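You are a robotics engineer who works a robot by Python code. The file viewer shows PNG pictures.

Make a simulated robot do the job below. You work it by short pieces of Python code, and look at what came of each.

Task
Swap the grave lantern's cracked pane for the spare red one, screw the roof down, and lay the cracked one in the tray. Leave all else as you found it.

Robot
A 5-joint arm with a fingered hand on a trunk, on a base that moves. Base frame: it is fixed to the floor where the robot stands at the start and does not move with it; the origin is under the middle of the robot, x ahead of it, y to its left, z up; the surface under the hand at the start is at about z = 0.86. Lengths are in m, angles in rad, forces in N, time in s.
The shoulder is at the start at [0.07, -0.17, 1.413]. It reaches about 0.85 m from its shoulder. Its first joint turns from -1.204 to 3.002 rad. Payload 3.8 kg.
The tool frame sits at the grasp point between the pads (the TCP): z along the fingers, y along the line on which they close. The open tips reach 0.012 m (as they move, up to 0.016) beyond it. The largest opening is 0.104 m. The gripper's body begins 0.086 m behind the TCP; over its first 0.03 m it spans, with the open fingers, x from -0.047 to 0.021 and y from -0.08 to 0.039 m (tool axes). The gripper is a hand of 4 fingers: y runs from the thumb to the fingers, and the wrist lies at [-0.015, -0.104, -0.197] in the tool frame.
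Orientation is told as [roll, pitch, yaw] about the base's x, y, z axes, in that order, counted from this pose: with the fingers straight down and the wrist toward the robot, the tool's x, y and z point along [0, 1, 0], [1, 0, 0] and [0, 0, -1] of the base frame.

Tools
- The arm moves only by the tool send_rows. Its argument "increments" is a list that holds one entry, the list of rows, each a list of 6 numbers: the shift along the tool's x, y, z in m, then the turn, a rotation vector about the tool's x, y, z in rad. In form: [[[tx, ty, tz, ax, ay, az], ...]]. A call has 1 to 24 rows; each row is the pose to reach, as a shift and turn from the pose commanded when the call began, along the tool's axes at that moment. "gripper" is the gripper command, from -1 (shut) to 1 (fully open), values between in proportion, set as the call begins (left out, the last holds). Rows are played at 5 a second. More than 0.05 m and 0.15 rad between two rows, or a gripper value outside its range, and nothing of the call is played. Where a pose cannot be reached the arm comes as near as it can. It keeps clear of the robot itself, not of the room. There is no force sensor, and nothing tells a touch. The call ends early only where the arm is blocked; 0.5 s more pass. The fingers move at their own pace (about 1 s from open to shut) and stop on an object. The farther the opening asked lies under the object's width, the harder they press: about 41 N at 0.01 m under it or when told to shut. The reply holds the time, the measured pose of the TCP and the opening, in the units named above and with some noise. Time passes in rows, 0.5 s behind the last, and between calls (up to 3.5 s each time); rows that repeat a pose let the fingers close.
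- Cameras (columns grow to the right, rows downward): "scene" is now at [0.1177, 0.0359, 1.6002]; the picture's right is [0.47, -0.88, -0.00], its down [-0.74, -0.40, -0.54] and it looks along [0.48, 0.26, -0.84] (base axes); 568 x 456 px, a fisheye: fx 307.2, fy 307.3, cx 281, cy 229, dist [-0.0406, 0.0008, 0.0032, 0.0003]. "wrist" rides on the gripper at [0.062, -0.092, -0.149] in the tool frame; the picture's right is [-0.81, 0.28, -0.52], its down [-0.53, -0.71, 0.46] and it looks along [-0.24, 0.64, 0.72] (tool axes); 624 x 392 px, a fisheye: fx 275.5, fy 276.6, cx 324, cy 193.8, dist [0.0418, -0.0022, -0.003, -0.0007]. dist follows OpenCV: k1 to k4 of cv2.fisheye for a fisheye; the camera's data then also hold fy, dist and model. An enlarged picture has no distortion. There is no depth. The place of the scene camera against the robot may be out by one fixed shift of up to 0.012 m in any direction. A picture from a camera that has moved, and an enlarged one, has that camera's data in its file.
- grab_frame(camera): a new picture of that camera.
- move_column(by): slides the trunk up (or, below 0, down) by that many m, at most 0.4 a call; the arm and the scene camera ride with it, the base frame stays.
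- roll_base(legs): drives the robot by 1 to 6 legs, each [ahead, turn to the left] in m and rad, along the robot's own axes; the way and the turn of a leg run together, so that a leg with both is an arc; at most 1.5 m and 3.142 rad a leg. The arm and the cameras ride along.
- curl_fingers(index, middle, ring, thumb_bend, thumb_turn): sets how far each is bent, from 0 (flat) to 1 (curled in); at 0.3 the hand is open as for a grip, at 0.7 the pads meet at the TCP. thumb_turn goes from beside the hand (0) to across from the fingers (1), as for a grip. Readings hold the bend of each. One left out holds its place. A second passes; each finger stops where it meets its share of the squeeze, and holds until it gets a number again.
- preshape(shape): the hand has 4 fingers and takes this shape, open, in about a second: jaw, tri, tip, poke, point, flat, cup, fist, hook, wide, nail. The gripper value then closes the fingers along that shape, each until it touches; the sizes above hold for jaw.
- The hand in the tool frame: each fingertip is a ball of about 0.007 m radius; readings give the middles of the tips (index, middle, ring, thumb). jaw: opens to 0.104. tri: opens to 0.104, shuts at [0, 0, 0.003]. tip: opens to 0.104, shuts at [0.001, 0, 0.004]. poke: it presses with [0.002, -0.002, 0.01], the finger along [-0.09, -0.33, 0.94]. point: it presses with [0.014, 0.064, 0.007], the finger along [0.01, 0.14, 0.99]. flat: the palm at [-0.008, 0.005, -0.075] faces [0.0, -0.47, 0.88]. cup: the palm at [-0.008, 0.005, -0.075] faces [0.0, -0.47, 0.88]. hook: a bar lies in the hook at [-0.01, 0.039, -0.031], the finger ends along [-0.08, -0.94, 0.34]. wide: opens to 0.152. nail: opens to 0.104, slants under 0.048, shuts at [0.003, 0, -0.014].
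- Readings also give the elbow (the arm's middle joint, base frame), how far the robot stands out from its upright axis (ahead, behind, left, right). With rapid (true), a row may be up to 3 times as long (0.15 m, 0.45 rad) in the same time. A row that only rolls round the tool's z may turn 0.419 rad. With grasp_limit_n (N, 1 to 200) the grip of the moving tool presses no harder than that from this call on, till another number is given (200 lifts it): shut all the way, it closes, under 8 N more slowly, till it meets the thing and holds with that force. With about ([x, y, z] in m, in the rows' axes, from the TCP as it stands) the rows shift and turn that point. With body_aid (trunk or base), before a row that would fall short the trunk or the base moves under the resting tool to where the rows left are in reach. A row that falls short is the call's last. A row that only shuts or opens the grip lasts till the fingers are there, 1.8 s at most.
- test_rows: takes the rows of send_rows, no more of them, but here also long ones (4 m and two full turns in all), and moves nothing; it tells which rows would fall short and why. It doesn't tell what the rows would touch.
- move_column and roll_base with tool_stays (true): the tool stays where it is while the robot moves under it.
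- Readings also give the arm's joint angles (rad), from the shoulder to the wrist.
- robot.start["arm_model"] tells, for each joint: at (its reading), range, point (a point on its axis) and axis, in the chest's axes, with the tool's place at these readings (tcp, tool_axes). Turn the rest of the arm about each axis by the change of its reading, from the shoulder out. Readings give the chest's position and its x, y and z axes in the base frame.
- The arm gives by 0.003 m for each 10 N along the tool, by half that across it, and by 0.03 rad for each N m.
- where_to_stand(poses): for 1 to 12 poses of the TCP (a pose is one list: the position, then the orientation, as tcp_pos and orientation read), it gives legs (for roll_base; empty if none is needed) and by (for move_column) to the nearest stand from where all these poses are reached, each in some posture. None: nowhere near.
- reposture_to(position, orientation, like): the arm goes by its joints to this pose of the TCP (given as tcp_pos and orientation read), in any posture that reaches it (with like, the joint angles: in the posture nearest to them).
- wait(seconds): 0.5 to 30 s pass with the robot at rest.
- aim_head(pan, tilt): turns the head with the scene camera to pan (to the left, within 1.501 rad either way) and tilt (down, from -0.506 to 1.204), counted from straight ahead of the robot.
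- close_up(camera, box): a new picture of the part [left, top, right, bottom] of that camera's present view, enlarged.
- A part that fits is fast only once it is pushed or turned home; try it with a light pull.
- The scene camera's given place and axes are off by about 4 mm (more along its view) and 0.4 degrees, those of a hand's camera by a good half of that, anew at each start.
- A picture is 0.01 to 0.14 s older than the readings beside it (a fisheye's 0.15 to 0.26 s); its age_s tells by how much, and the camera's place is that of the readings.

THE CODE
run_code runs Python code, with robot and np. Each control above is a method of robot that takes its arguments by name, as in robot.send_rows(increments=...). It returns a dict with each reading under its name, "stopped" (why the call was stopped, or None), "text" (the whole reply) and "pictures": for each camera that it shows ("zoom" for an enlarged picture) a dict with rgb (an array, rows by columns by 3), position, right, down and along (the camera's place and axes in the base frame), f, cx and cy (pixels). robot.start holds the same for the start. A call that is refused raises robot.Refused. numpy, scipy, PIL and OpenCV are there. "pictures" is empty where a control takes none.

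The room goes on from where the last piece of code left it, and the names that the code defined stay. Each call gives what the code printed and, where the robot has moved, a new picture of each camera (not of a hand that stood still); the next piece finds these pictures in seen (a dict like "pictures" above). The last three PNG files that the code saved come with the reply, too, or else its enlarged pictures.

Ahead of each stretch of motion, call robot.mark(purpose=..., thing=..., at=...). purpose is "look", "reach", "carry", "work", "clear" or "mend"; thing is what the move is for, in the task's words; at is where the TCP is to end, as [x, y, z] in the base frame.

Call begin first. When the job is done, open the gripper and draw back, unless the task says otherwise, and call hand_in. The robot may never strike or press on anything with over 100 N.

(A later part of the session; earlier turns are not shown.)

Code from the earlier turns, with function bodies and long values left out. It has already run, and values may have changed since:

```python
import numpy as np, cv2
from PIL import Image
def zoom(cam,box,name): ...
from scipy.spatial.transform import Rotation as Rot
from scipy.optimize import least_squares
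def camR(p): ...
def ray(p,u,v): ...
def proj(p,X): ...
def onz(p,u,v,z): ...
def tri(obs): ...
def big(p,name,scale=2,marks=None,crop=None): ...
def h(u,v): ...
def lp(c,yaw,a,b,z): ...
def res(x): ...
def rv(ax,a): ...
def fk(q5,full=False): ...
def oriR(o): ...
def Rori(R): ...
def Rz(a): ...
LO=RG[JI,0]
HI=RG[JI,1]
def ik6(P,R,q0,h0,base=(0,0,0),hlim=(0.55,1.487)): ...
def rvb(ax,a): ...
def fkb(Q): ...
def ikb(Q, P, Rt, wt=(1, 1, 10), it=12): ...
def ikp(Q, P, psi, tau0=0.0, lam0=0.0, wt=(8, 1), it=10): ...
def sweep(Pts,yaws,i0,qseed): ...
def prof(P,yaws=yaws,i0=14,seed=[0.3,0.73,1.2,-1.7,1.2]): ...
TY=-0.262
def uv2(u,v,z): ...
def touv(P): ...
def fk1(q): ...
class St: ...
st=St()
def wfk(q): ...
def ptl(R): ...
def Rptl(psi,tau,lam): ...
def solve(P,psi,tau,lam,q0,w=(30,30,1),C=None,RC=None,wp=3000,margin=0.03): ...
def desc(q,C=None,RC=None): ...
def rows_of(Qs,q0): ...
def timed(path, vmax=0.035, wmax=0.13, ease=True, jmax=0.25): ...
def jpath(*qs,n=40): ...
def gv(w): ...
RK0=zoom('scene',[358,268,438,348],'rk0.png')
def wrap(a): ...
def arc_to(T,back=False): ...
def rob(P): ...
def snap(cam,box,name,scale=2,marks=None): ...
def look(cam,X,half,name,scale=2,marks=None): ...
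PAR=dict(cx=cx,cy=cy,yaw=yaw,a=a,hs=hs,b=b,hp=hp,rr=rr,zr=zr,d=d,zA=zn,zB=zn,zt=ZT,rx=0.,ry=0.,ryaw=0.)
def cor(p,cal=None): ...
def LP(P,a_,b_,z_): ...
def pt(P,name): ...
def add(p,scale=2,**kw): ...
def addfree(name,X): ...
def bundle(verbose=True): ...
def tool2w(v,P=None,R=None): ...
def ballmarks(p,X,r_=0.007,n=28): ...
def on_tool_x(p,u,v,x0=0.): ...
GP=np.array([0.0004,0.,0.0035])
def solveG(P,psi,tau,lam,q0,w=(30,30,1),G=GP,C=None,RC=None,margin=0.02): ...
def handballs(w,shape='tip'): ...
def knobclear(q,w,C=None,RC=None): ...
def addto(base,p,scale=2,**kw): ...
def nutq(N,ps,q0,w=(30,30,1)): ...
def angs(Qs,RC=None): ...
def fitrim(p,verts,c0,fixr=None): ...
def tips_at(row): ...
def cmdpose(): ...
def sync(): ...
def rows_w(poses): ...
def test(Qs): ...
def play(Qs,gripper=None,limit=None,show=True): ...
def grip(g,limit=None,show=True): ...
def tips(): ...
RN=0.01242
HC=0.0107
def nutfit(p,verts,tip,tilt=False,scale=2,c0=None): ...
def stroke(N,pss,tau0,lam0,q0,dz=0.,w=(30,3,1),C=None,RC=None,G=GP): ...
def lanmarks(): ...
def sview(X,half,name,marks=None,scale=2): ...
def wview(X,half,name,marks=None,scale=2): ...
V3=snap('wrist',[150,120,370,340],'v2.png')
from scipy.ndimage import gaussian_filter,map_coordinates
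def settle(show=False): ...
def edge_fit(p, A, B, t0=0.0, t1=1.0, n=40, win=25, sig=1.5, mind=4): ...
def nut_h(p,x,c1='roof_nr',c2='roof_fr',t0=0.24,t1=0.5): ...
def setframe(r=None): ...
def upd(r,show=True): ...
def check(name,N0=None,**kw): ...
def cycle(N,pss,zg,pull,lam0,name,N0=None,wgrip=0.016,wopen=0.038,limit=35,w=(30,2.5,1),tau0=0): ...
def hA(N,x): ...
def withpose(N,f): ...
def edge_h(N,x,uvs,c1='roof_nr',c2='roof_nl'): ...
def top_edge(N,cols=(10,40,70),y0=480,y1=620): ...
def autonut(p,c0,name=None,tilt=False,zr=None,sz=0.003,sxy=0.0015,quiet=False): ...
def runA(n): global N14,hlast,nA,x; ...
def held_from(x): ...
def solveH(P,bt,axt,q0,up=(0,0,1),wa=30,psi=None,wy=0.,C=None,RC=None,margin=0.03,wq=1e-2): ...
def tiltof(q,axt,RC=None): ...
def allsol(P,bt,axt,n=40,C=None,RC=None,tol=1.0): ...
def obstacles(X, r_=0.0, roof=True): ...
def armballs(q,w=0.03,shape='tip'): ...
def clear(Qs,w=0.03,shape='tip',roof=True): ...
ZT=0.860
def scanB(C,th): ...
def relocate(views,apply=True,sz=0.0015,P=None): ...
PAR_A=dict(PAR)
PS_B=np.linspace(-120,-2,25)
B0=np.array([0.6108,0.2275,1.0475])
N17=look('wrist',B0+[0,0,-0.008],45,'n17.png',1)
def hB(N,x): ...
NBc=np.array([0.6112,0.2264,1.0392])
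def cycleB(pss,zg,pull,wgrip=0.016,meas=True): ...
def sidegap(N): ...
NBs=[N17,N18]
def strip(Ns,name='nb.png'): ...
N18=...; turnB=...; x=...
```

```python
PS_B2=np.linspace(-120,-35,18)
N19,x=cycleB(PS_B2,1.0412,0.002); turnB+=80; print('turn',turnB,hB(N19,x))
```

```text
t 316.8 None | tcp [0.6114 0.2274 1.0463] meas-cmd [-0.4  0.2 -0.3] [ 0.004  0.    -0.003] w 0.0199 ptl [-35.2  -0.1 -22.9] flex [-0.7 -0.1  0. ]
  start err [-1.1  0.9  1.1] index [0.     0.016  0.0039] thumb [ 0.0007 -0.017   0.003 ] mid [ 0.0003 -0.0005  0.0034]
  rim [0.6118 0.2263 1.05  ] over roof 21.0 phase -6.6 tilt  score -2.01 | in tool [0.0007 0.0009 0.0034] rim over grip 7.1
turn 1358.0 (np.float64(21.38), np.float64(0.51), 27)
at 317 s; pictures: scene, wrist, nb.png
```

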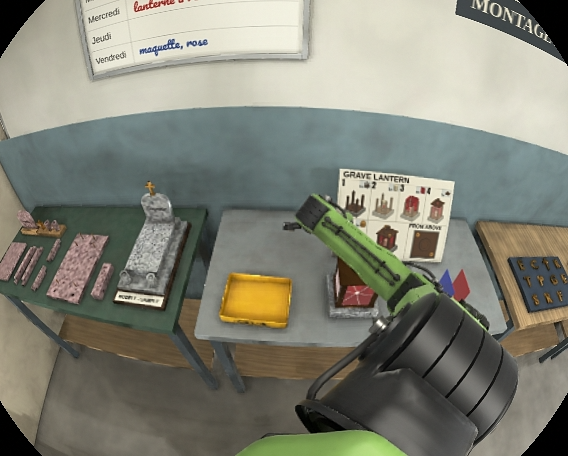

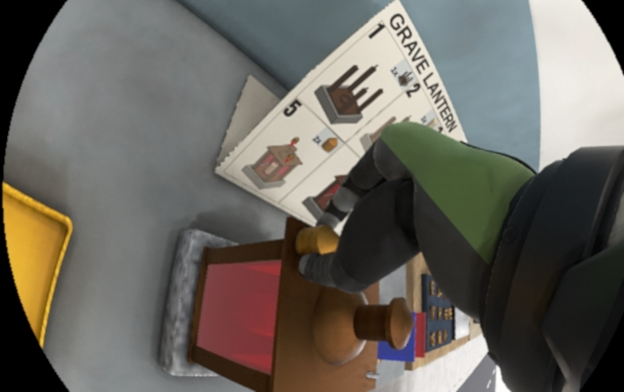

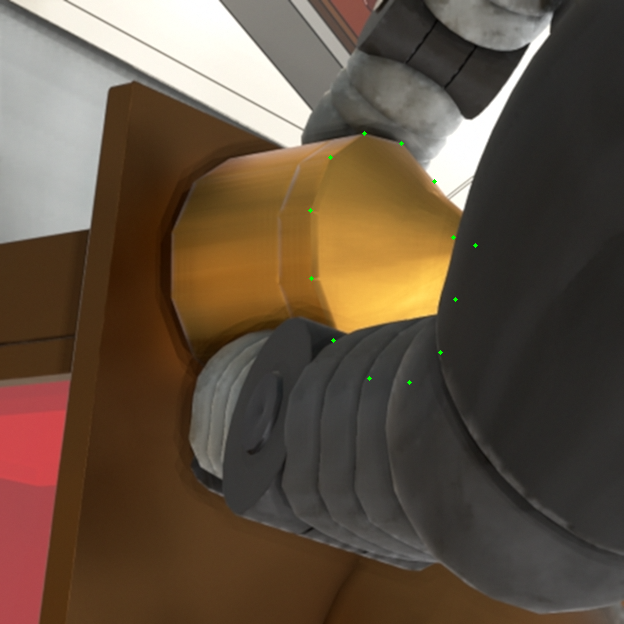

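```python
N20,x=cycleB(PS_B2,1.0412,0.002); turnB+=80; print('turn',turnB,hB(N20,x)); strip([N19,N20],'nb2.png')
```

```text
t 325.4 None | tcp [0.6117 0.2269 1.0468] meas-cmd [-0.1 -0.3  0.2] [ 0.    -0.     0.002] w 0.0186 ptl [-34.9  -0.2 -23.1] flex [-0.4  0.6 -0.3]
  start err [-0.4  0.2  1.3] index [-0.0005  0.016   0.0037] thumb [ 0.0001 -0.0166  0.0027] mid [-0.0002 -0.0003  0.0032]
  rim [0.6133 0.2253 1.0495] over roof 20.5 phase -4.1 tilt  score -2.00 | in tool [0.0009 0.0022 0.0033] rim over grip 6.1
turn 1438.0 (np.float64(21.07), np.float64(0.95), 2)
at 325 s; pictures: scene, wrist, nb.png, nb2.png
```

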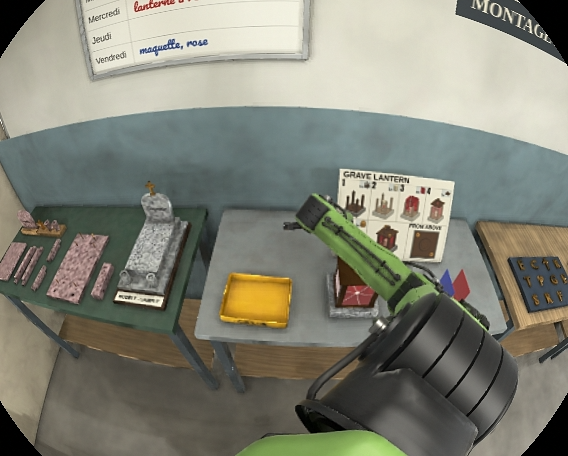

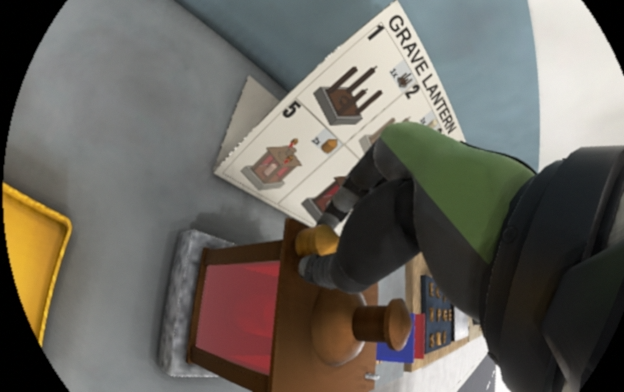

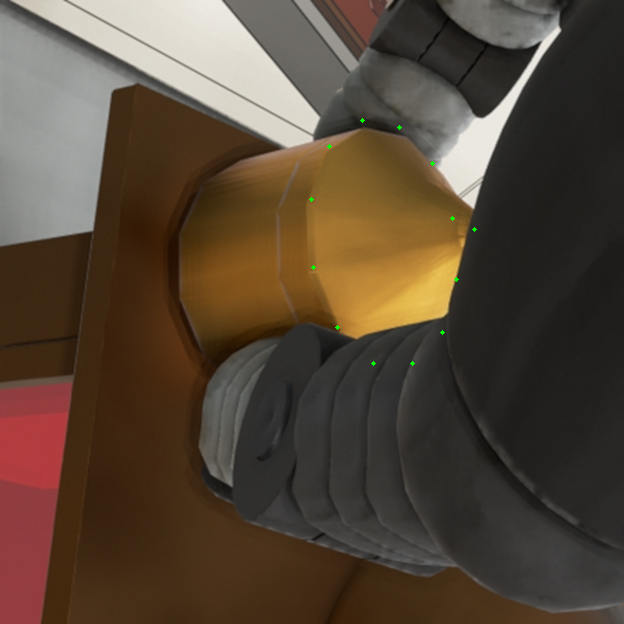

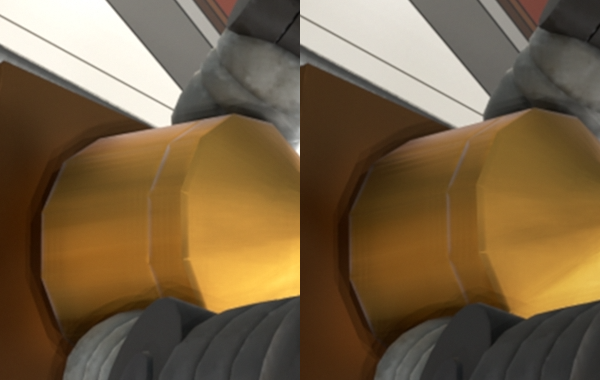

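```python
big(N20,'n20.png',2,crop=(150,80,520,400))
x=autonut(N20,np.array([0.612,0.228,1.051]),'nb.png',tilt=True,sxy=0.002)
```

```text
rim [0.6132 0.2263 1.0503] over roof 21.3 phase -6.0 tilt [1.  0.3] score -2.14 | in tool [0.0017 0.0015 0.003 ] rim over grip 6.9
at 325 s; pictures: n20.png, nb.png
```

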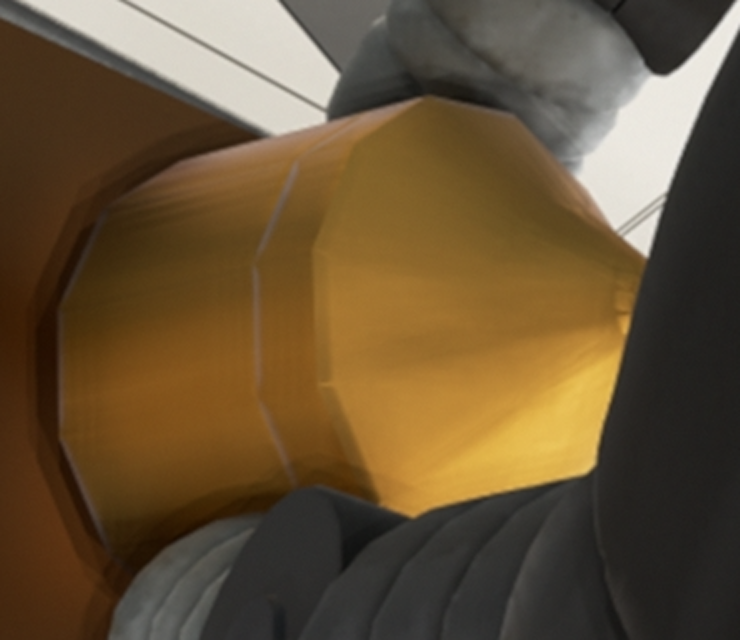

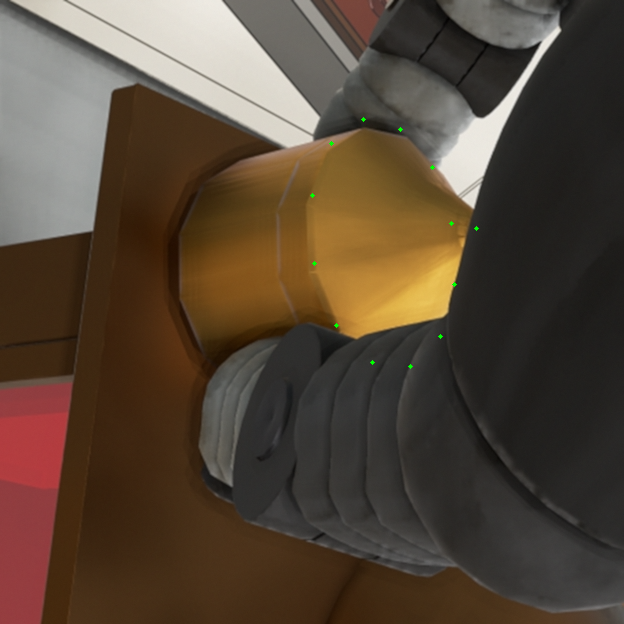

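```python
def nutfit2(p,rim,foot,c0,tip=None,f2=lambda u,v:(u,v),name=None,sd=0.002):
    c=cor(p); RI=np.array([f2(*a) for a in rim]); FO=np.array([f2(*a) for a in foot]).reshape(-1,2); best=None
    def verts(x):
        Rt=Rot.from_rotvec([x[4],x[5],0]).as_matrix(); an=x[3]+np.arange(12)*np.pi/6; V=np.c_[RN*np.cos(an),RN*np.sin(an),np.zeros(12)]
        return proj(c,V@Rt.T+x[:3]),proj(c,(V-[0,0,0.018])@Rt.T+x[:3]),proj(c,x[:3]+Rt@[0,0,HC])
    def f(x):
        A,B,T=verts(x); o=[]
        for P_,M in ((RI,A),(FO,B)):
            for a in P_: dd=M-a; o+=list(dd[np.linalg.norm(dd,axis=1).argmin()])
        if tip is not None: o+=list(T-np.array(f2(*tip)))
        return np.r_[o,(x[:3]-c0)/sd]
    for ph in np.arange(0,np.pi/6,np.pi/36):
        for tl in ([0,0],[.12,0],[-.12,0],[0,.12],[0,-.12]):
            s=least_squares(f,np.r_[c0,ph,tl],x_scale=[1e-3]*3+[.05]*3)
            if best is None or s.cost<best.cost: best=s
    x=best.x; print('rim',x[:3],'tilt',np.round(np.degrees(x[4:6]),1),'phase %.1f'%(((np.degrees(x[3]-PAR['yaw'])+15)%30)-15),'res %.1f'%np.abs(best.fun[:-3]).max())
    if name:
        im2=np.asarray(p['rgb']).astype(np.uint8).copy(); A,B,T=verts(x)
        for u,v in list(A)+list(B)+[T]: cv2.circle(im2,(int(round(u)),int(round(v))),2,(0,255,0),-1)
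        Image.fromarray(im2).save(name)
    return x
x=nutfit2(N20,[(425,97),(514,114),(316,250),(322,384)],[(103,212),(60,312),(62,437),(104,545)],np.array([0.612,0.228,1.051]),f2=lambda u,v:(150+(u+.5)/2-.5,80+(v+.5)/2-.5),name='nb.png')
bt,axt=held_from(x); print(bt,axt)
for u_,v_ in [(0.53,0.465),(0.47,0.465),(0.60,0.47),(0.60,0.44)]:
    print((u_,v_))
    for q in allsol(uv2(u_,v_,ZT),bt,axt,n=25): print('  ',desc(q),round(tiltof(q,axt),1),clear([q]))
```

```text
rim [0.6123 0.226  1.0505] tilt [-3.8  2.4] phase -6.6 res 3.2
[0.0039 0.001  0.0138] [-0.3187  0.0002 -0.9479]
(0.53, 0.465)
   P [0.6312 0.3123 0.8743] yaw/tau/lean [ 11.5  -0.  -18.6] q [ 0.088  0.507  1.092 -0.665  0.323] 0.0 {'lantern': 0.014, 'rack': 0.347, 'card': 0.329, 'table': 0.003}
(0.47, 0.465)
   P [0.5732 0.3277 0.8743] yaw/tau/lean [ 18.3  -0.  -18.6] q [-0.117  0.505  1.351 -0.687  0.317] 0.0 {'lantern': 0.009, 'rack': 0.338, 'card': 0.345, 'table': 0.003}
(0.6, 0.47)
   P [0.7002 0.2991 0.8743] yaw/tau/lean [  7.6  -0.  -18.6] q [ 0.435  0.495  0.563 -0.473  0.21 ] 0.0 {'lantern': 0.025, 'rack': 0.379, 'card': 0.35, 'table': 0.003}
(0.6, 0.44)
   P [0.6924 0.2702 0.8743] yaw/tau/lean [  3.8  -0.  -18.6] q [ 0.395  0.529  0.589 -0.493  0.283] 0.0 {'lantern': 0.0, 'rack': 0.356, 'card': 0.067, 'table': 0.003}
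at 325 s; pictures: nb.png
```

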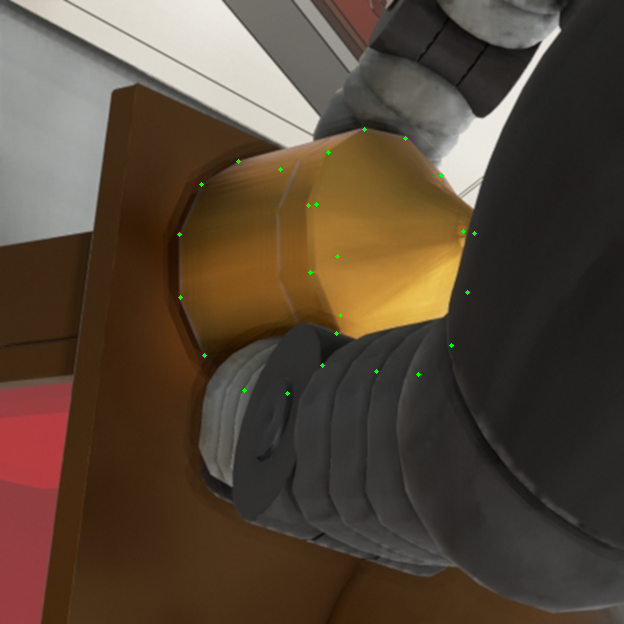

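```python
for u_,v_ in [(0.38,0.46),(0.40,0.475),(0.60,0.52),(0.58,0.50),(0.38,0.13),(0.44,0.16)]:
    print((u_,v_))
    for q in allsol(uv2(u_,v_,ZT),bt,axt,n=25): print('  ',desc(q),round(tiltof(q,axt),1),clear([q],0.046))
T2=sview(uv2(0.456,0.62,0.88),50,'t2.png',None,2)
```

```text
(0.38, 0.46)
   P [0.485  0.3459 0.8743] yaw/tau/lean [ 30.9  -0.  -18.6] q [-0.382  0.492  1.613 -0.615  0.225] 0.0 {'lantern': 0.046, 'rack': 0.341, 'card': 0.294, 'table': 0.003}
   P [0.4872 0.3466 0.8743] yaw/tau/lean [-111.2   -0.   -18.6] q [ 0.391  0.35   0.779 -1.839  2.126] 0.0 {'lantern': 0.013, 'rack': 0.341, 'card': 0.276, 'table': 0.003}
(0.4, 0.475)
   P [0.5105 0.3557 0.8743] yaw/tau/lean [-121.6   -0.   -18.6] q [ 0.723  0.356  0.157 -1.581  2.221] 0.0 {'lantern': 0.016, 'rack': 0.355, 'card': 0.266, 'table': 0.003}
   P [0.5105 0.3557 0.8743] yaw/tau/lean [-118.1   -0.   -18.6] q [ 0.614  0.35   0.382 -1.687  2.189] 0.0 {'lantern': 0.016, 'rack': 0.355, 'card': 0.265, 'table': 0.003}
   P [0.5082 0.3553 0.8743] yaw/tau/lean [ 28.7  -0.  -18.6] q [-0.3    0.471  1.561 -0.652  0.215] 0.0 {'lantern': 0.047, 'rack': 0.348, 'card': 0.376, 'table': 0.003}
(0.6, 0.52)
   P [0.7131 0.3473 0.8743] yaw/tau/lean [ 13.7  -0.  -18.6] q [ 0.531  0.436  0.458 -0.411  0.082] 0.0 {'lantern': 0.065, 'rack': 0.415, 'card': 9.0, 'table': 0.003}
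(0.58, 0.5)
   P [0.6886 0.3332 0.8743] yaw/tau/lean [ 12.1  -0.  -18.6] q [ 0.357  0.461  0.734 -0.541  0.182] 0.0 {'lantern': 0.048, 'rack': 0.386, 'card': 0.402, 'table': 0.003}
(0.38, 0.13)
   P [0.4003 0.0283 0.8743] yaw/tau/lean [-34.   -0.  -18.6] q [-0.707  0.862  1.331 -0.796  1.551] 0.0 {'lantern': 0.061, 'rack': 0.048, 'card': 0.204, 'table': 0.003}
   P [0.3995 0.027  0.8743] yaw/tau/lean [ 41.9  -0.  -18.6] q [-0.755  0.879  0.877  0.516  0.522] 0.0 {'lantern': 0.067, 'rack': 0.046, 'card': 0.227, 'table': 0.003}
(0.44, 0.16)
   P [0.4657 0.0415 0.8743] yaw/tau/lean [-18.6  -0.  -18.6] q [-0.57   0.865  1.202 -0.591  1.26 ] 0.0 {'lantern': 0.019, 'rack': 0.081, 'card': 0.156, 'table': 0.003}
   P [0.4652 0.0408 0.8743] yaw/tau/lean [ 22.7  -0.  -18.6] q [-0.643  0.899  0.998  0.124  0.769] 0.0 {'lantern': 0.043, 'rack': 0.068, 'card': 0.169, 'table': 0.003}
at 325 s; pictures: t2.png
```

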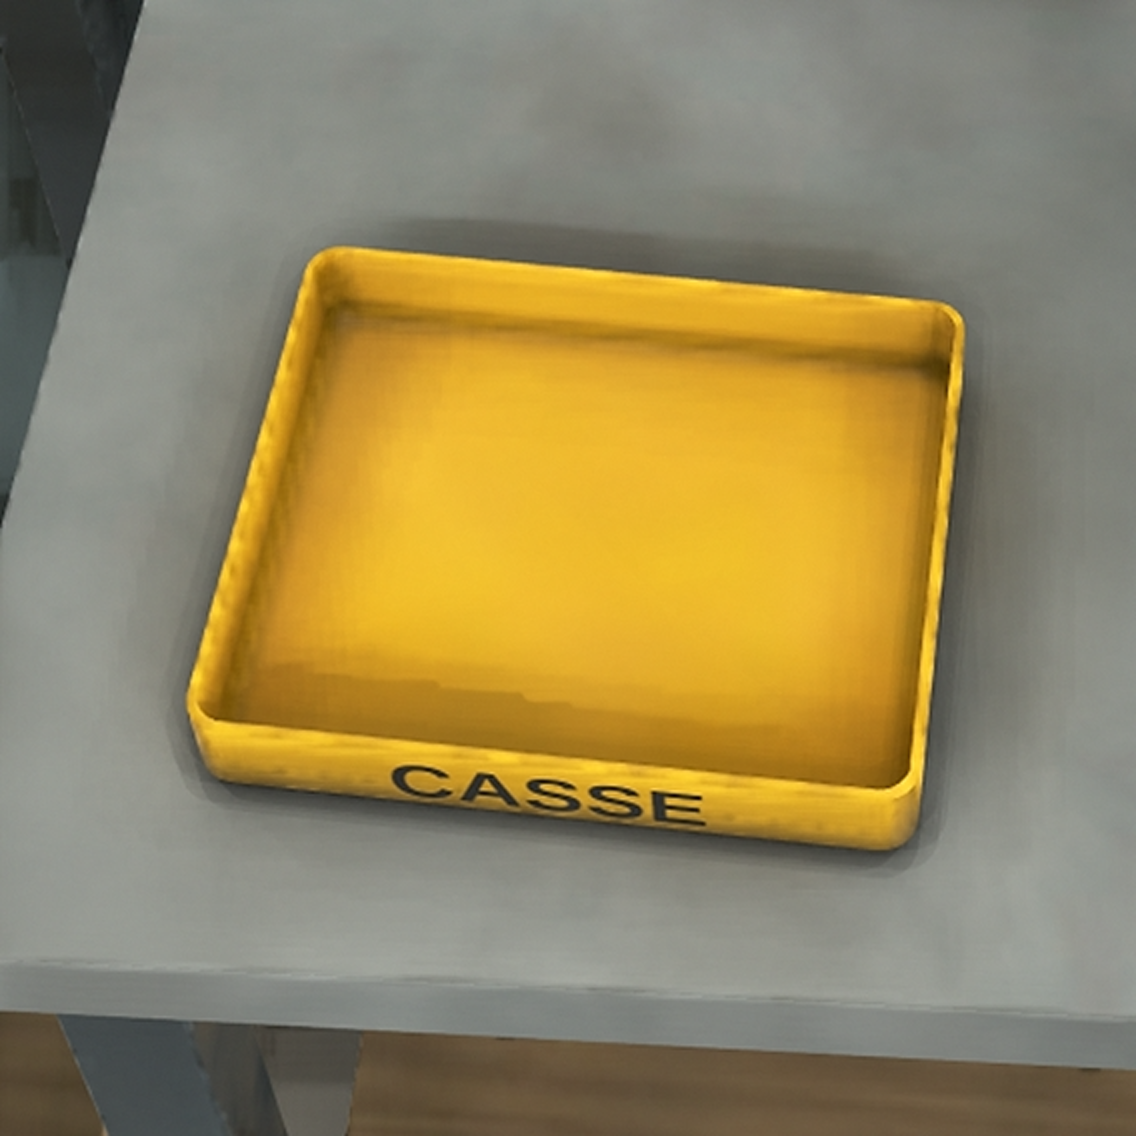

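```python
PARK_B=uv2(0.382,0.452,ZT); b0=st.Pc+st.Rc@bt; ps0=ptl(st.Rc)[0]
q1=solveH(b0+[0,0,0.006],bt,axt,st.q,up=0.5*(st.Rc@axt+[0,0,1]),wa=3,psi=ps0,wy=3)
q2=solveH(b0+[0,0,0.02],bt,axt,q1,wa=2,psi=ps0,wy=3)
q3=solveH(uv2(0.50,0.44,1.05),bt,axt,q2,wa=2,psi=np.radians(-20),wy=1.5)
qe=solveH(PARK_B+[0,0,0.012],bt,axt,np.array([-0.38,0.5,1.6,-0.62,0.23]))
q4=0.55*q3+0.45*qe; q4=solveH(uv2(0.41,0.46,0.99),bt,axt,q4,wa=1,psi=ptl(st.RC@fk1(q4)[1])[0],wy=1)
q5=solveH(PARK_B+[0,0,0.045],bt,axt,qe,wa=5)
for q in (q1,q2,q3,q4,q5,qe): print(desc(q),round(tiltof(q,axt),1),round(knobclear(q,0.02),3))
Qs=timed(jpath(st.q,q1,q2),vmax=0.007); Q2=timed(jpath(q2,q3,q4,q5,qe),vmax=0.028)
t=test(np.r_[Qs,Q2]); print(t,len(Q2),clear(Q2,0.02),[clear([q],0.02)['lantern'] for q in Q2])
assert 'every' in t and clear(Q2,0.02)['lantern']>0.012
robot.mark(purpose='carry',thing='far roof nut, to the table',at=[float(v) for v in PARK_B+[0,0,0.014]])
r=play(Qs); settle(); N21=look('wrist',tool2w([0,0,0.003]),45,'n21.png',1)
```

```text
P [0.6114 0.2272 1.0526] yaw/tau/lean [-35.5  -1.5 -22.3] q [ 0.1    0.767  1.551 -1.654  0.953] 4.0 0.026
P [0.611  0.2274 1.0665] yaw/tau/lean [-35.5  -3.2 -21.9] q [ 0.085  0.789  1.604 -1.681  0.974] 4.6 0.033
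P [0.5961 0.2967 1.0643] yaw/tau/lean [-20.6  -0.8 -19.5] q [ 0.041  0.709  1.783 -1.641  0.826] 1.2 0.077
P [0.5144 0.3385 1.0044] yaw/tau/lean [  4.1   1.  -17.5] q [-0.293  0.66   1.993 -1.322  0.685] 1.5 0.093
P [0.4848 0.3378 0.9193] yaw/tau/lean [ 27.9  -0.  -18.6] q [-0.445  0.59   1.793 -0.766  0.366] 0.0 0.116
P [0.4848 0.3377 0.8863] yaw/tau/lean [ 29.8  -0.  -18.6] q [-0.409  0.53   1.661 -0.648  0.279] 0.0 0.128
every row is in reach 13 {'lantern': 0.024, 'rack': 0.333, 'card': 0.208, 'table': 0.015} [0.024, 0.028, 0.042, 0.053, 0.052, 0.051, 0.051, 0.053, 0.05, 0.042, 0.04, 0.039, 0.039]
t 326.7 None | tcp [0.6111 0.228  1.0685] meas-cmd [0.1 0.6 2. ] [-0.    -0.002 -0.001] w 0.0183 ptl [-35.5  -3.3 -21.8] flex [-0.2  0.6 -0.3]
at 327 s; pictures: scene, wrist, n21.png
```

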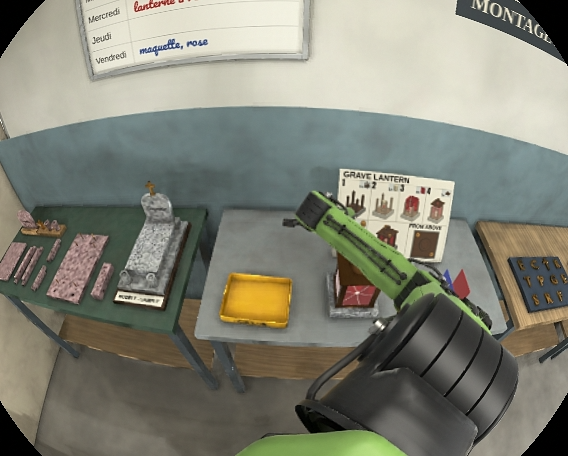

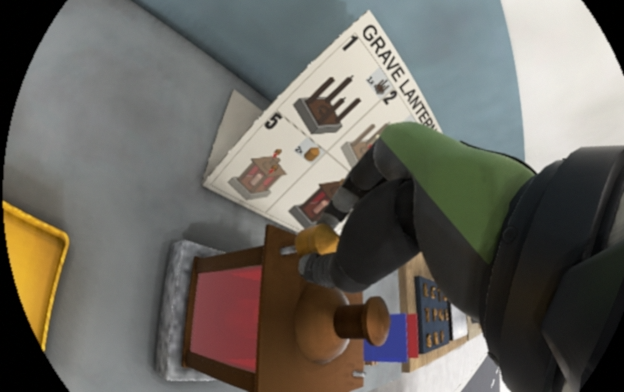

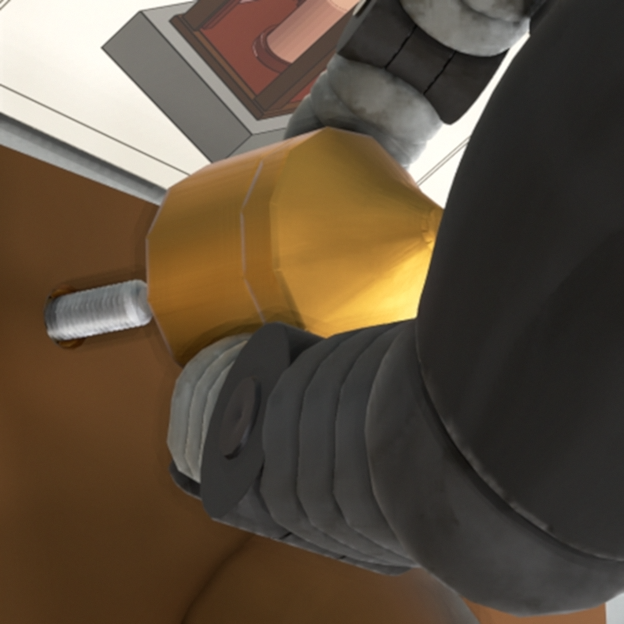

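```python
x=nutfit2(N21,[(326,127),(368,135),(273,201),(275,267)],[(166,191),(146,237),(149,301),(177,361)],tool2w(bt+0.018*axt),name='n21f.png')
bt,axt=held_from(x); print(bt,axt)
qe=solveH(PARK_B+[0,0,0.012],bt,axt,qe); q5=solveH(PARK_B+[0,0,0.045],bt,axt,qe,wa=5); print(desc(qe))
Q2=timed(jpath(st.q,q3,q4,q5,qe),vmax=0.028); t=test(Q2); print(t,clear(Q2,0.02)); assert 'every' in t and clear(Q2,0.02)['lantern']>0.012
play(Q2); settle(True)
N22=look('wrist',tool2w([0,0,0.003]),45,'n22.png',1)
```

```text
rim [0.6125 0.2268 1.071 ] tilt [-4.9  2.2] phase -7.6 res 2.2
[0.0041 0.0014 0.0149] [-0.2847  0.0373 -0.9579]
P [0.4842 0.337  0.8874] yaw/tau/lean [ 28.8  -2.1 -16.6] q [-0.43   0.546  1.659 -0.596  0.342]
every row is in reach {'lantern': 0.024, 'rack': 0.332, 'card': 0.208, 'table': 0.016}
t 330.3 None | tcp [0.4836 0.3366 0.8888] meas-cmd [-0.6 -0.4  1.4] [-0.003  0.002 -0.001] w 0.0175 ptl [ 28.7  -1.9 -16.7] flex [-0.4  0.6 -0.3]
t 330.8 None | tcp [0.4835 0.3366 0.889 ] meas-cmd [-0.7 -0.4  1.6] [-0.002  0.003 -0.001] w 0.0188 ptl [ 28.7  -1.9 -16.6] flex [-0.3  0.7 -0.3]
at 331 s; pictures: scene, wrist, n21f.png, n22.png
```

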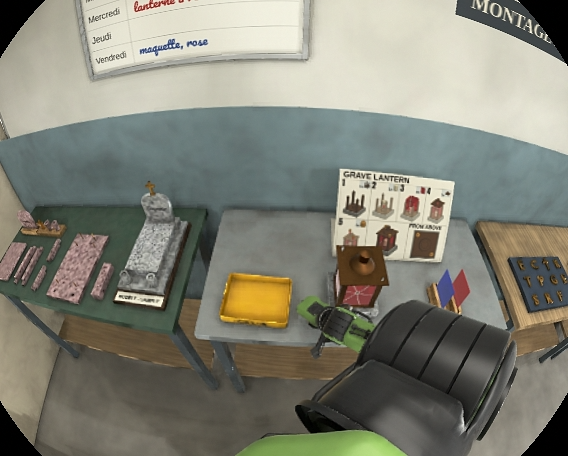

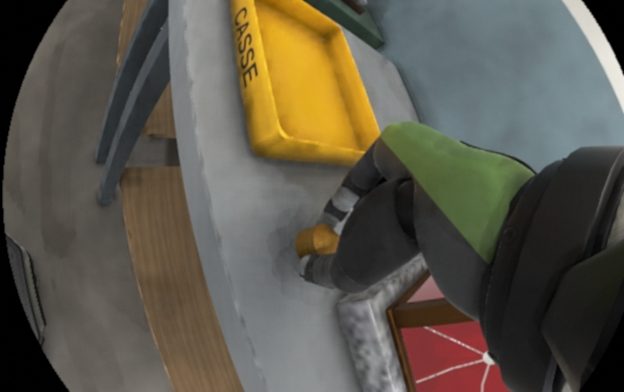

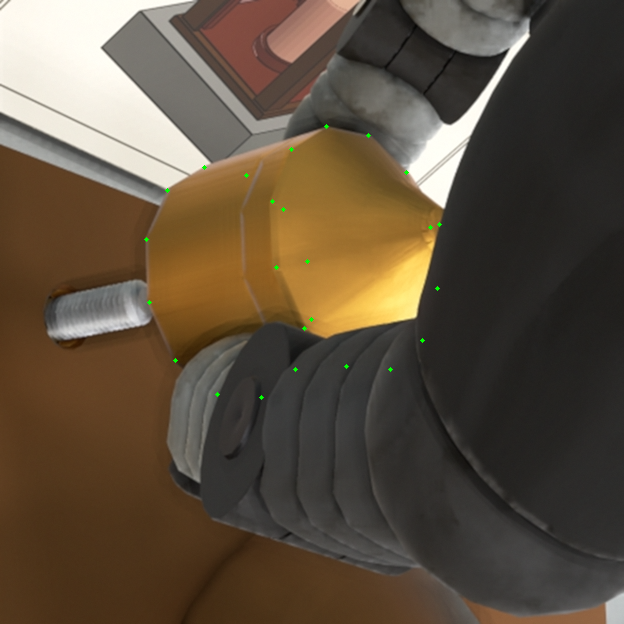

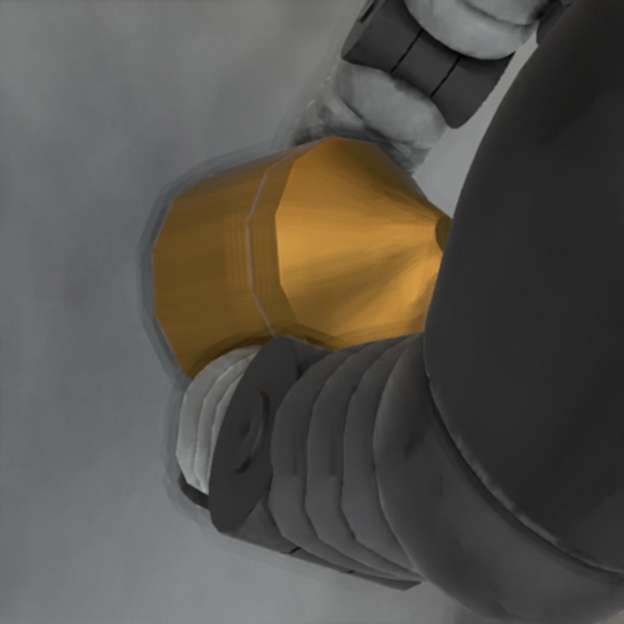

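```python
qa=solveH(PARK_B+[0,0,0.002],bt,axt,st.q); qb=solveH(PARK_B+[0,0,-0.0025],bt,axt,qa)
play([qa,qb,qb]); settle(True); Q_PARK_B=qb.copy(); FR_B=(st.CN.copy(),st.RCN.copy())
# knob profile from an earlier picture
c=cor(V3); K=np.array([PAR_A['cx'],PAR_A['cy'],0]); o=np.array(c['position']); fw=(K-o)*[1,1,0]; fw/=np.linalg.norm(fw); sd_=np.cross([0,0,1],fw)
def onplane(c,uv,P0,n):
    o,dd=ray(c,*h(*uv)); return o+dd*((P0-o)@n)/(dd@n)
for n,uv in dict(capL=(572,170),capR=(835,165),neckL=(632,300),neckR=(808,295)).items():
    X=onplane(c,uv,K,fw); print(n,round((X-K)@sd_,4),round(X[2]-PAR_A['zr'],4))
for n,uv,r_ in (('cap top edge',(703,241),.019),('cap low edge',(705,257),.019),('neck foot',(718,365),.014),('dome foot',(735,553),.0355)):
    X=onplane(c,uv,K-fw*r_,fw); print(n,round(X[2]-PAR_A['zr'],4))
SP=0.5*(onz(cor(RK0),450,161,0.989)+onz(cor(RK0),338,330,0.989)); print('spare top middle',SP,touv(SP),np.linalg.norm(onz(cor(RK0),450,161,0.989)-onz(cor(RK0),338,330,0.989)))
def exact(P,R,base,n=30,hl=(0.9,1.487)):
    rng=np.random.default_rng(1); S=[]
    for i in range(n):
        x,e1,e2=ik6(P,R,rng.uniform(LO,HI),rng.uniform(1.1,1.48),base=base,hlim=hl)
        if e1<5e-4 and e2<0.004 and not any(np.abs(x-s_).max()<0.05 for s_ in S): S.append(x)
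    return S
for u_ in (-0.14,-0.09,-0.05,-0.02):
    b=uv2(u_,0.478,0)
    for yw in (TY-np.pi/2,TY+np.pi/2):
        print(u_,round(np.degrees(yw)),[np.round(s_,2) for s_ in exact(SP-[0,0,0.008],Rptl(yw,0,0),(b[0],b[1],TY),n=14)])
```

```text
t 331.7 None | tcp [0.4835 0.3381 0.8738] meas-cmd [-0.7  1.1  0.9] [-0.003  0.001  0.   ] w 0.0184 ptl [ 29.2  -2.  -16.7] flex [-0.4  0.6 -0.3]
t 332.2 None | tcp [0.4835 0.3383 0.8738] meas-cmd [-0.7  1.3  0.9] [-0.001  0.001  0.001] w 0.0182 ptl [ 29.3  -2.1 -16.6] flex [-0.3  0.6 -0.3]
capL 0.019 0.0511
capR -0.0185 0.048
neckL 0.0144 0.0242
neckR -0.0134 0.0212
cap top edge 0.0525
cap low edge 0.0495
neck foot 0.022
dome foot 0.0015
spare top middle [ 0.431  -0.1451  0.989 ] [ 0.4539 -0.0285  0.989 ] 0.0890428672634133
-0.14 -105 []
-0.14 75 []
-0.09 -105 []
-0.09 75 []
-0.05 -105 []
-0.05 75 []
-0.02 -105 [array([ 0.32,  0.67,  1.55, -1.81,  1.37,  1.36])]
-0.02 75 []
at 332 s; pictures: scene, wrist
```

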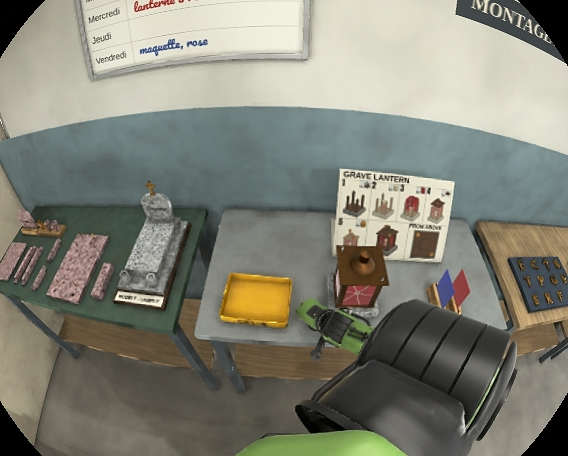

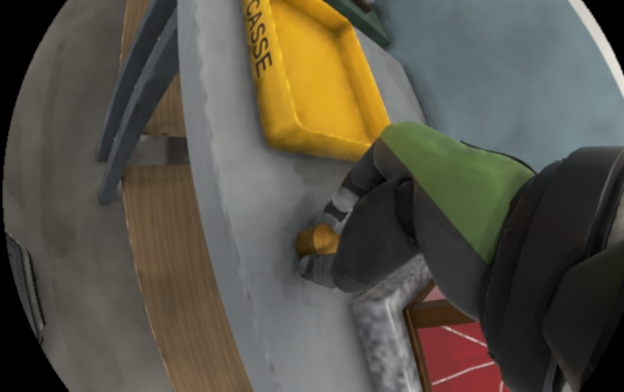

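```python
a_=ptl(st.Rc); Gc=st.Pc+st.Rc@GP
qu=solveG(Gc+[0,0,0.04],a_[0],a_[1],a_[2],st.q,w=(1,3,2))
def planar(xr,z,pitch=0.,G=np.zeros(3),C=None):
    # arm in its own upright plane; returns joints
    cz=st.C[2] if C is None else C
    def f(v):
        q=np.array([v[0],0,v[1],v[2],0]); p,R=fk1(q); p=p+R@G
        return [p[0]-xr,p[2]+cz-z,ptl(R)[1]-pitch]
    v=least_squares(f,[0.2,1.7,-1.3]).x; return np.array([v[0],0,v[1],v[2],0])
qhK=planar(0.50,1.135); print(desc(qhK))
qm=0.5*(qu+qhK); qm=solveG(uv2(0.34,0.55,1.05),*ptl(st.RC@fk1(qm)[1]),qm,w=(1,1,1))
Qs=np.r_[timed(jpath(st.q,qu),vmax=0.015,ease=False),timed(jpath(qu,qhK),vmax=0.035)]
for q in Qs[::2]: print(touv(wfk(q)[0]))
t=test(Qs); print(t,clear(Qs,0.046)); assert 'every' in t and clear(Qs,0.046)['lantern']>0.02
robot.mark(purpose='clear',thing='far roof nut',at=[float(v) for v in wfk(qu)[0]])
play([st.q]*2+list(Qs),gripper=gv(0.046))
robot.mark(purpose='reach',thing='roof of the grave lantern, by its knob',at=[PAR['cx'],PAR['cy'],PAR['zr']+0.033])
r=upd(robot.preshape(shape='tri')); print(r['fingertips'],r['bend'])
V13=sview(PARK_B,25,'v13.png',[PARK_B,PARK_B+[0,0,0.0287]],1)
def plan_face(dist,yoff=-0.1565):
    th=PAR['yaw']; T=np.array([PAR['cx'],PAR['cy']])-(Rz(th)@[dist,yoff,0])[:2]; dv=T-st.C[:2]
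    be=np.arctan2(dv[1],dv[0]); al=wrap(th-be); return T,th-2*al
T,th1=plan_face(0.50); print(T,touv([*T,0]),np.degrees(th1),np.degrees(PAR['yaw']))
```

```text
P [0.4947 0.6233 1.1346] yaw/tau/lean [31.1  0.   0. ] q [ 0.228  0.     2.135 -1.717  0.   ]
[0.3813 0.4504 0.8862]
[0.3804 0.4509 0.9129]
[0.3812 0.4983 0.931 ]
[0.3775 0.5582 0.9625]
[0.3685 0.613  1.0012]
[0.3541 0.6618 1.0458]
[0.3346 0.7038 1.0952]
[0.3164 0.7302 1.1346]
every row is in reach {'lantern': 0.035, 'rack': 0.331, 'card': 0.292, 'table': 0.014}
t 337.1 None | tcp [0.4953 0.625  1.1364] meas-cmd [0.6 1.7 1.8] [ 0.002 -0.002 -0.002] w 0.0454 ptl [30.9 -0.1  0.1] flex [-0.4  0.7 -0.3]
t 338.0 None | tcp [0.4952 0.6255 1.1364] meas-cmd [0.5 2.2 1.8] [ 0.003 -0.001 -0.002] w 0.0965 ptl [30.9 -0.1  0.1] flex [-0.4  0.9 -0.3]
[[0.008, 0.0595, 0.0028], [-0.0089, 0.0534, 0.0041], [-0.0262, -0.0071, -0.0561], [0.0006, -0.0597, 0.0019]] [0.3, 0.34, 0.95, 0.34, 0.98]
[0.1049 0.4672] [-0.0197  0.4784  0.    ] -14.430298449620137 -14.4434208064067
at 339 s; pictures: scene, wrist, v13.png
```

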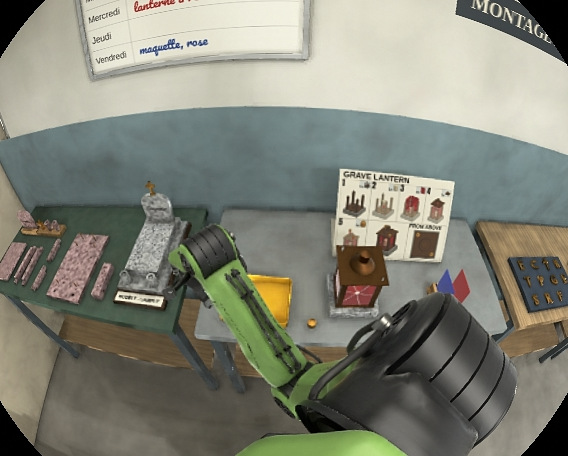

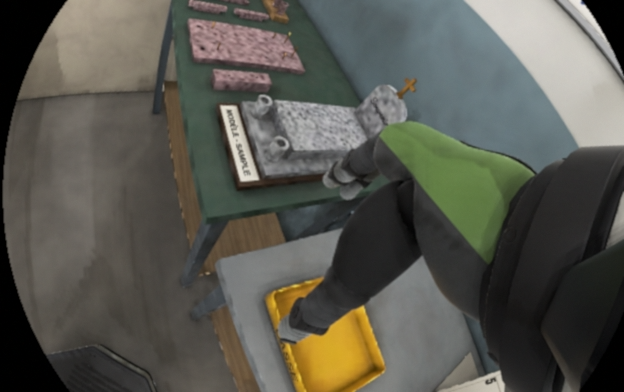

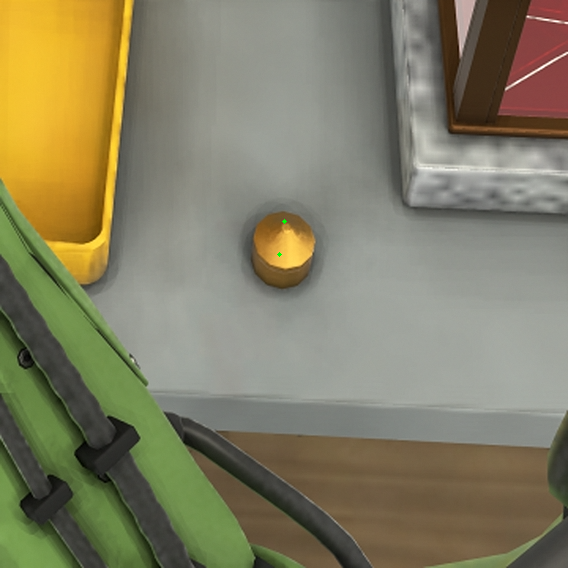

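```python
T3=snap('wrist',[250,262,380,392],'t3.png',1)
def base(legs):
    r=robot.roll_base(legs=[[float(a),float(b)] for a,b in legs]); setframe(r); upd(r,False)
    if r['stopped']: print('!!',r['text'])
    return r
def rest(): settle(); setframe(); sync(); upd(st.r); print('base uv',touv(st.C),'heading',np.degrees(st.th))
STAND_B=(st.CN.copy(),st.th); PAR_B=dict(PAR)
base([[0,wrap(th1-st.th)]]); lg=arc_to(T); print(np.degrees(st.th),lg)
if abs(lg[1])>0.04: lg[1]=float(np.clip(lg[1],-0.04,0.04))
base([[lg[0],wrap(PAR['yaw']-st.th)]])
upd(robot.aim_head(pan=-0.3,tilt=1.0),False); rest(); print(rob([PAR['cx'],PAR['cy'],PAR['zr']]))
```

```text
-14.423943948247054 [0.12183414762007448, -0.018347736176581364]
t 348.4 None | tcp [0.5518 0.1914 1.1355] meas-cmd [ 0.6 -0.7  0. ] [ 0.002 -0.002  0.002] w 0.0977 ptl [-14.5  -0.1   0.1] flex [0. 0. 0.]
base uv [-0.0206  0.4798  1.4749] heading -14.465641100868416
[ 0.501  -0.1578 -0.4459]
at 350 s; pictures: scene, wrist, t3.png
```

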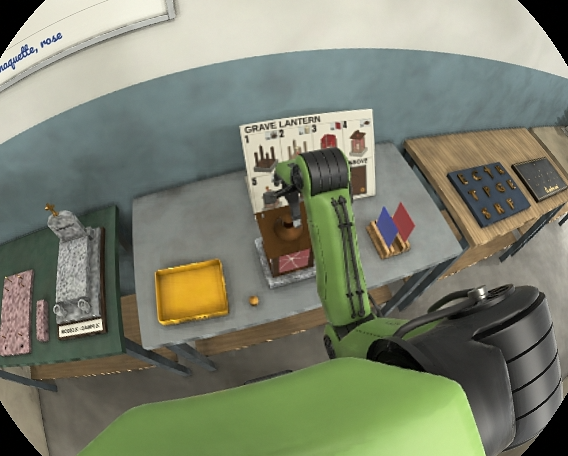

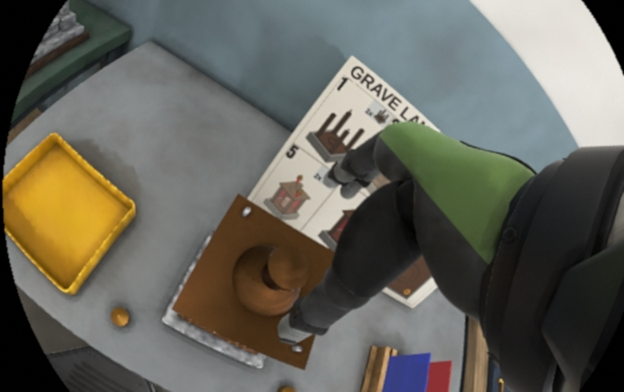

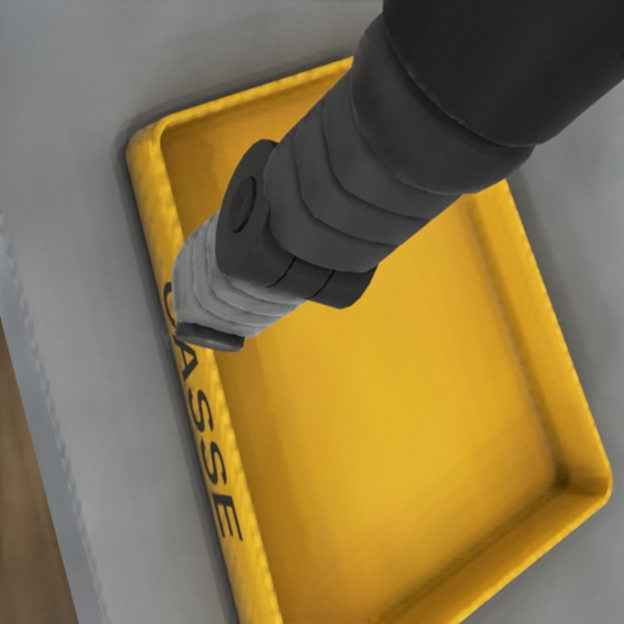

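```python
def studs(hh=0.0105): return [LP(PAR,s_*PAR['d'],s_*PAR['d'],PAR['zr']+hh) for s_ in (-1,1)]
V14=snap('wrist',[150,185,340,375],'v14.png'); big(cor(V14),'v14.png',2,lanmarks()[:-2]+studs()+studs(0))
T4=sview(uv2(0.456,0.62,0.88),48,'t4.png',None,1)
RK1=sview(uv2(0.456,0.0,0.93),36,'rk1.png',None,2)
```

```text
at 356 s; pictures: v14.png, t4.png, rk1.png
```

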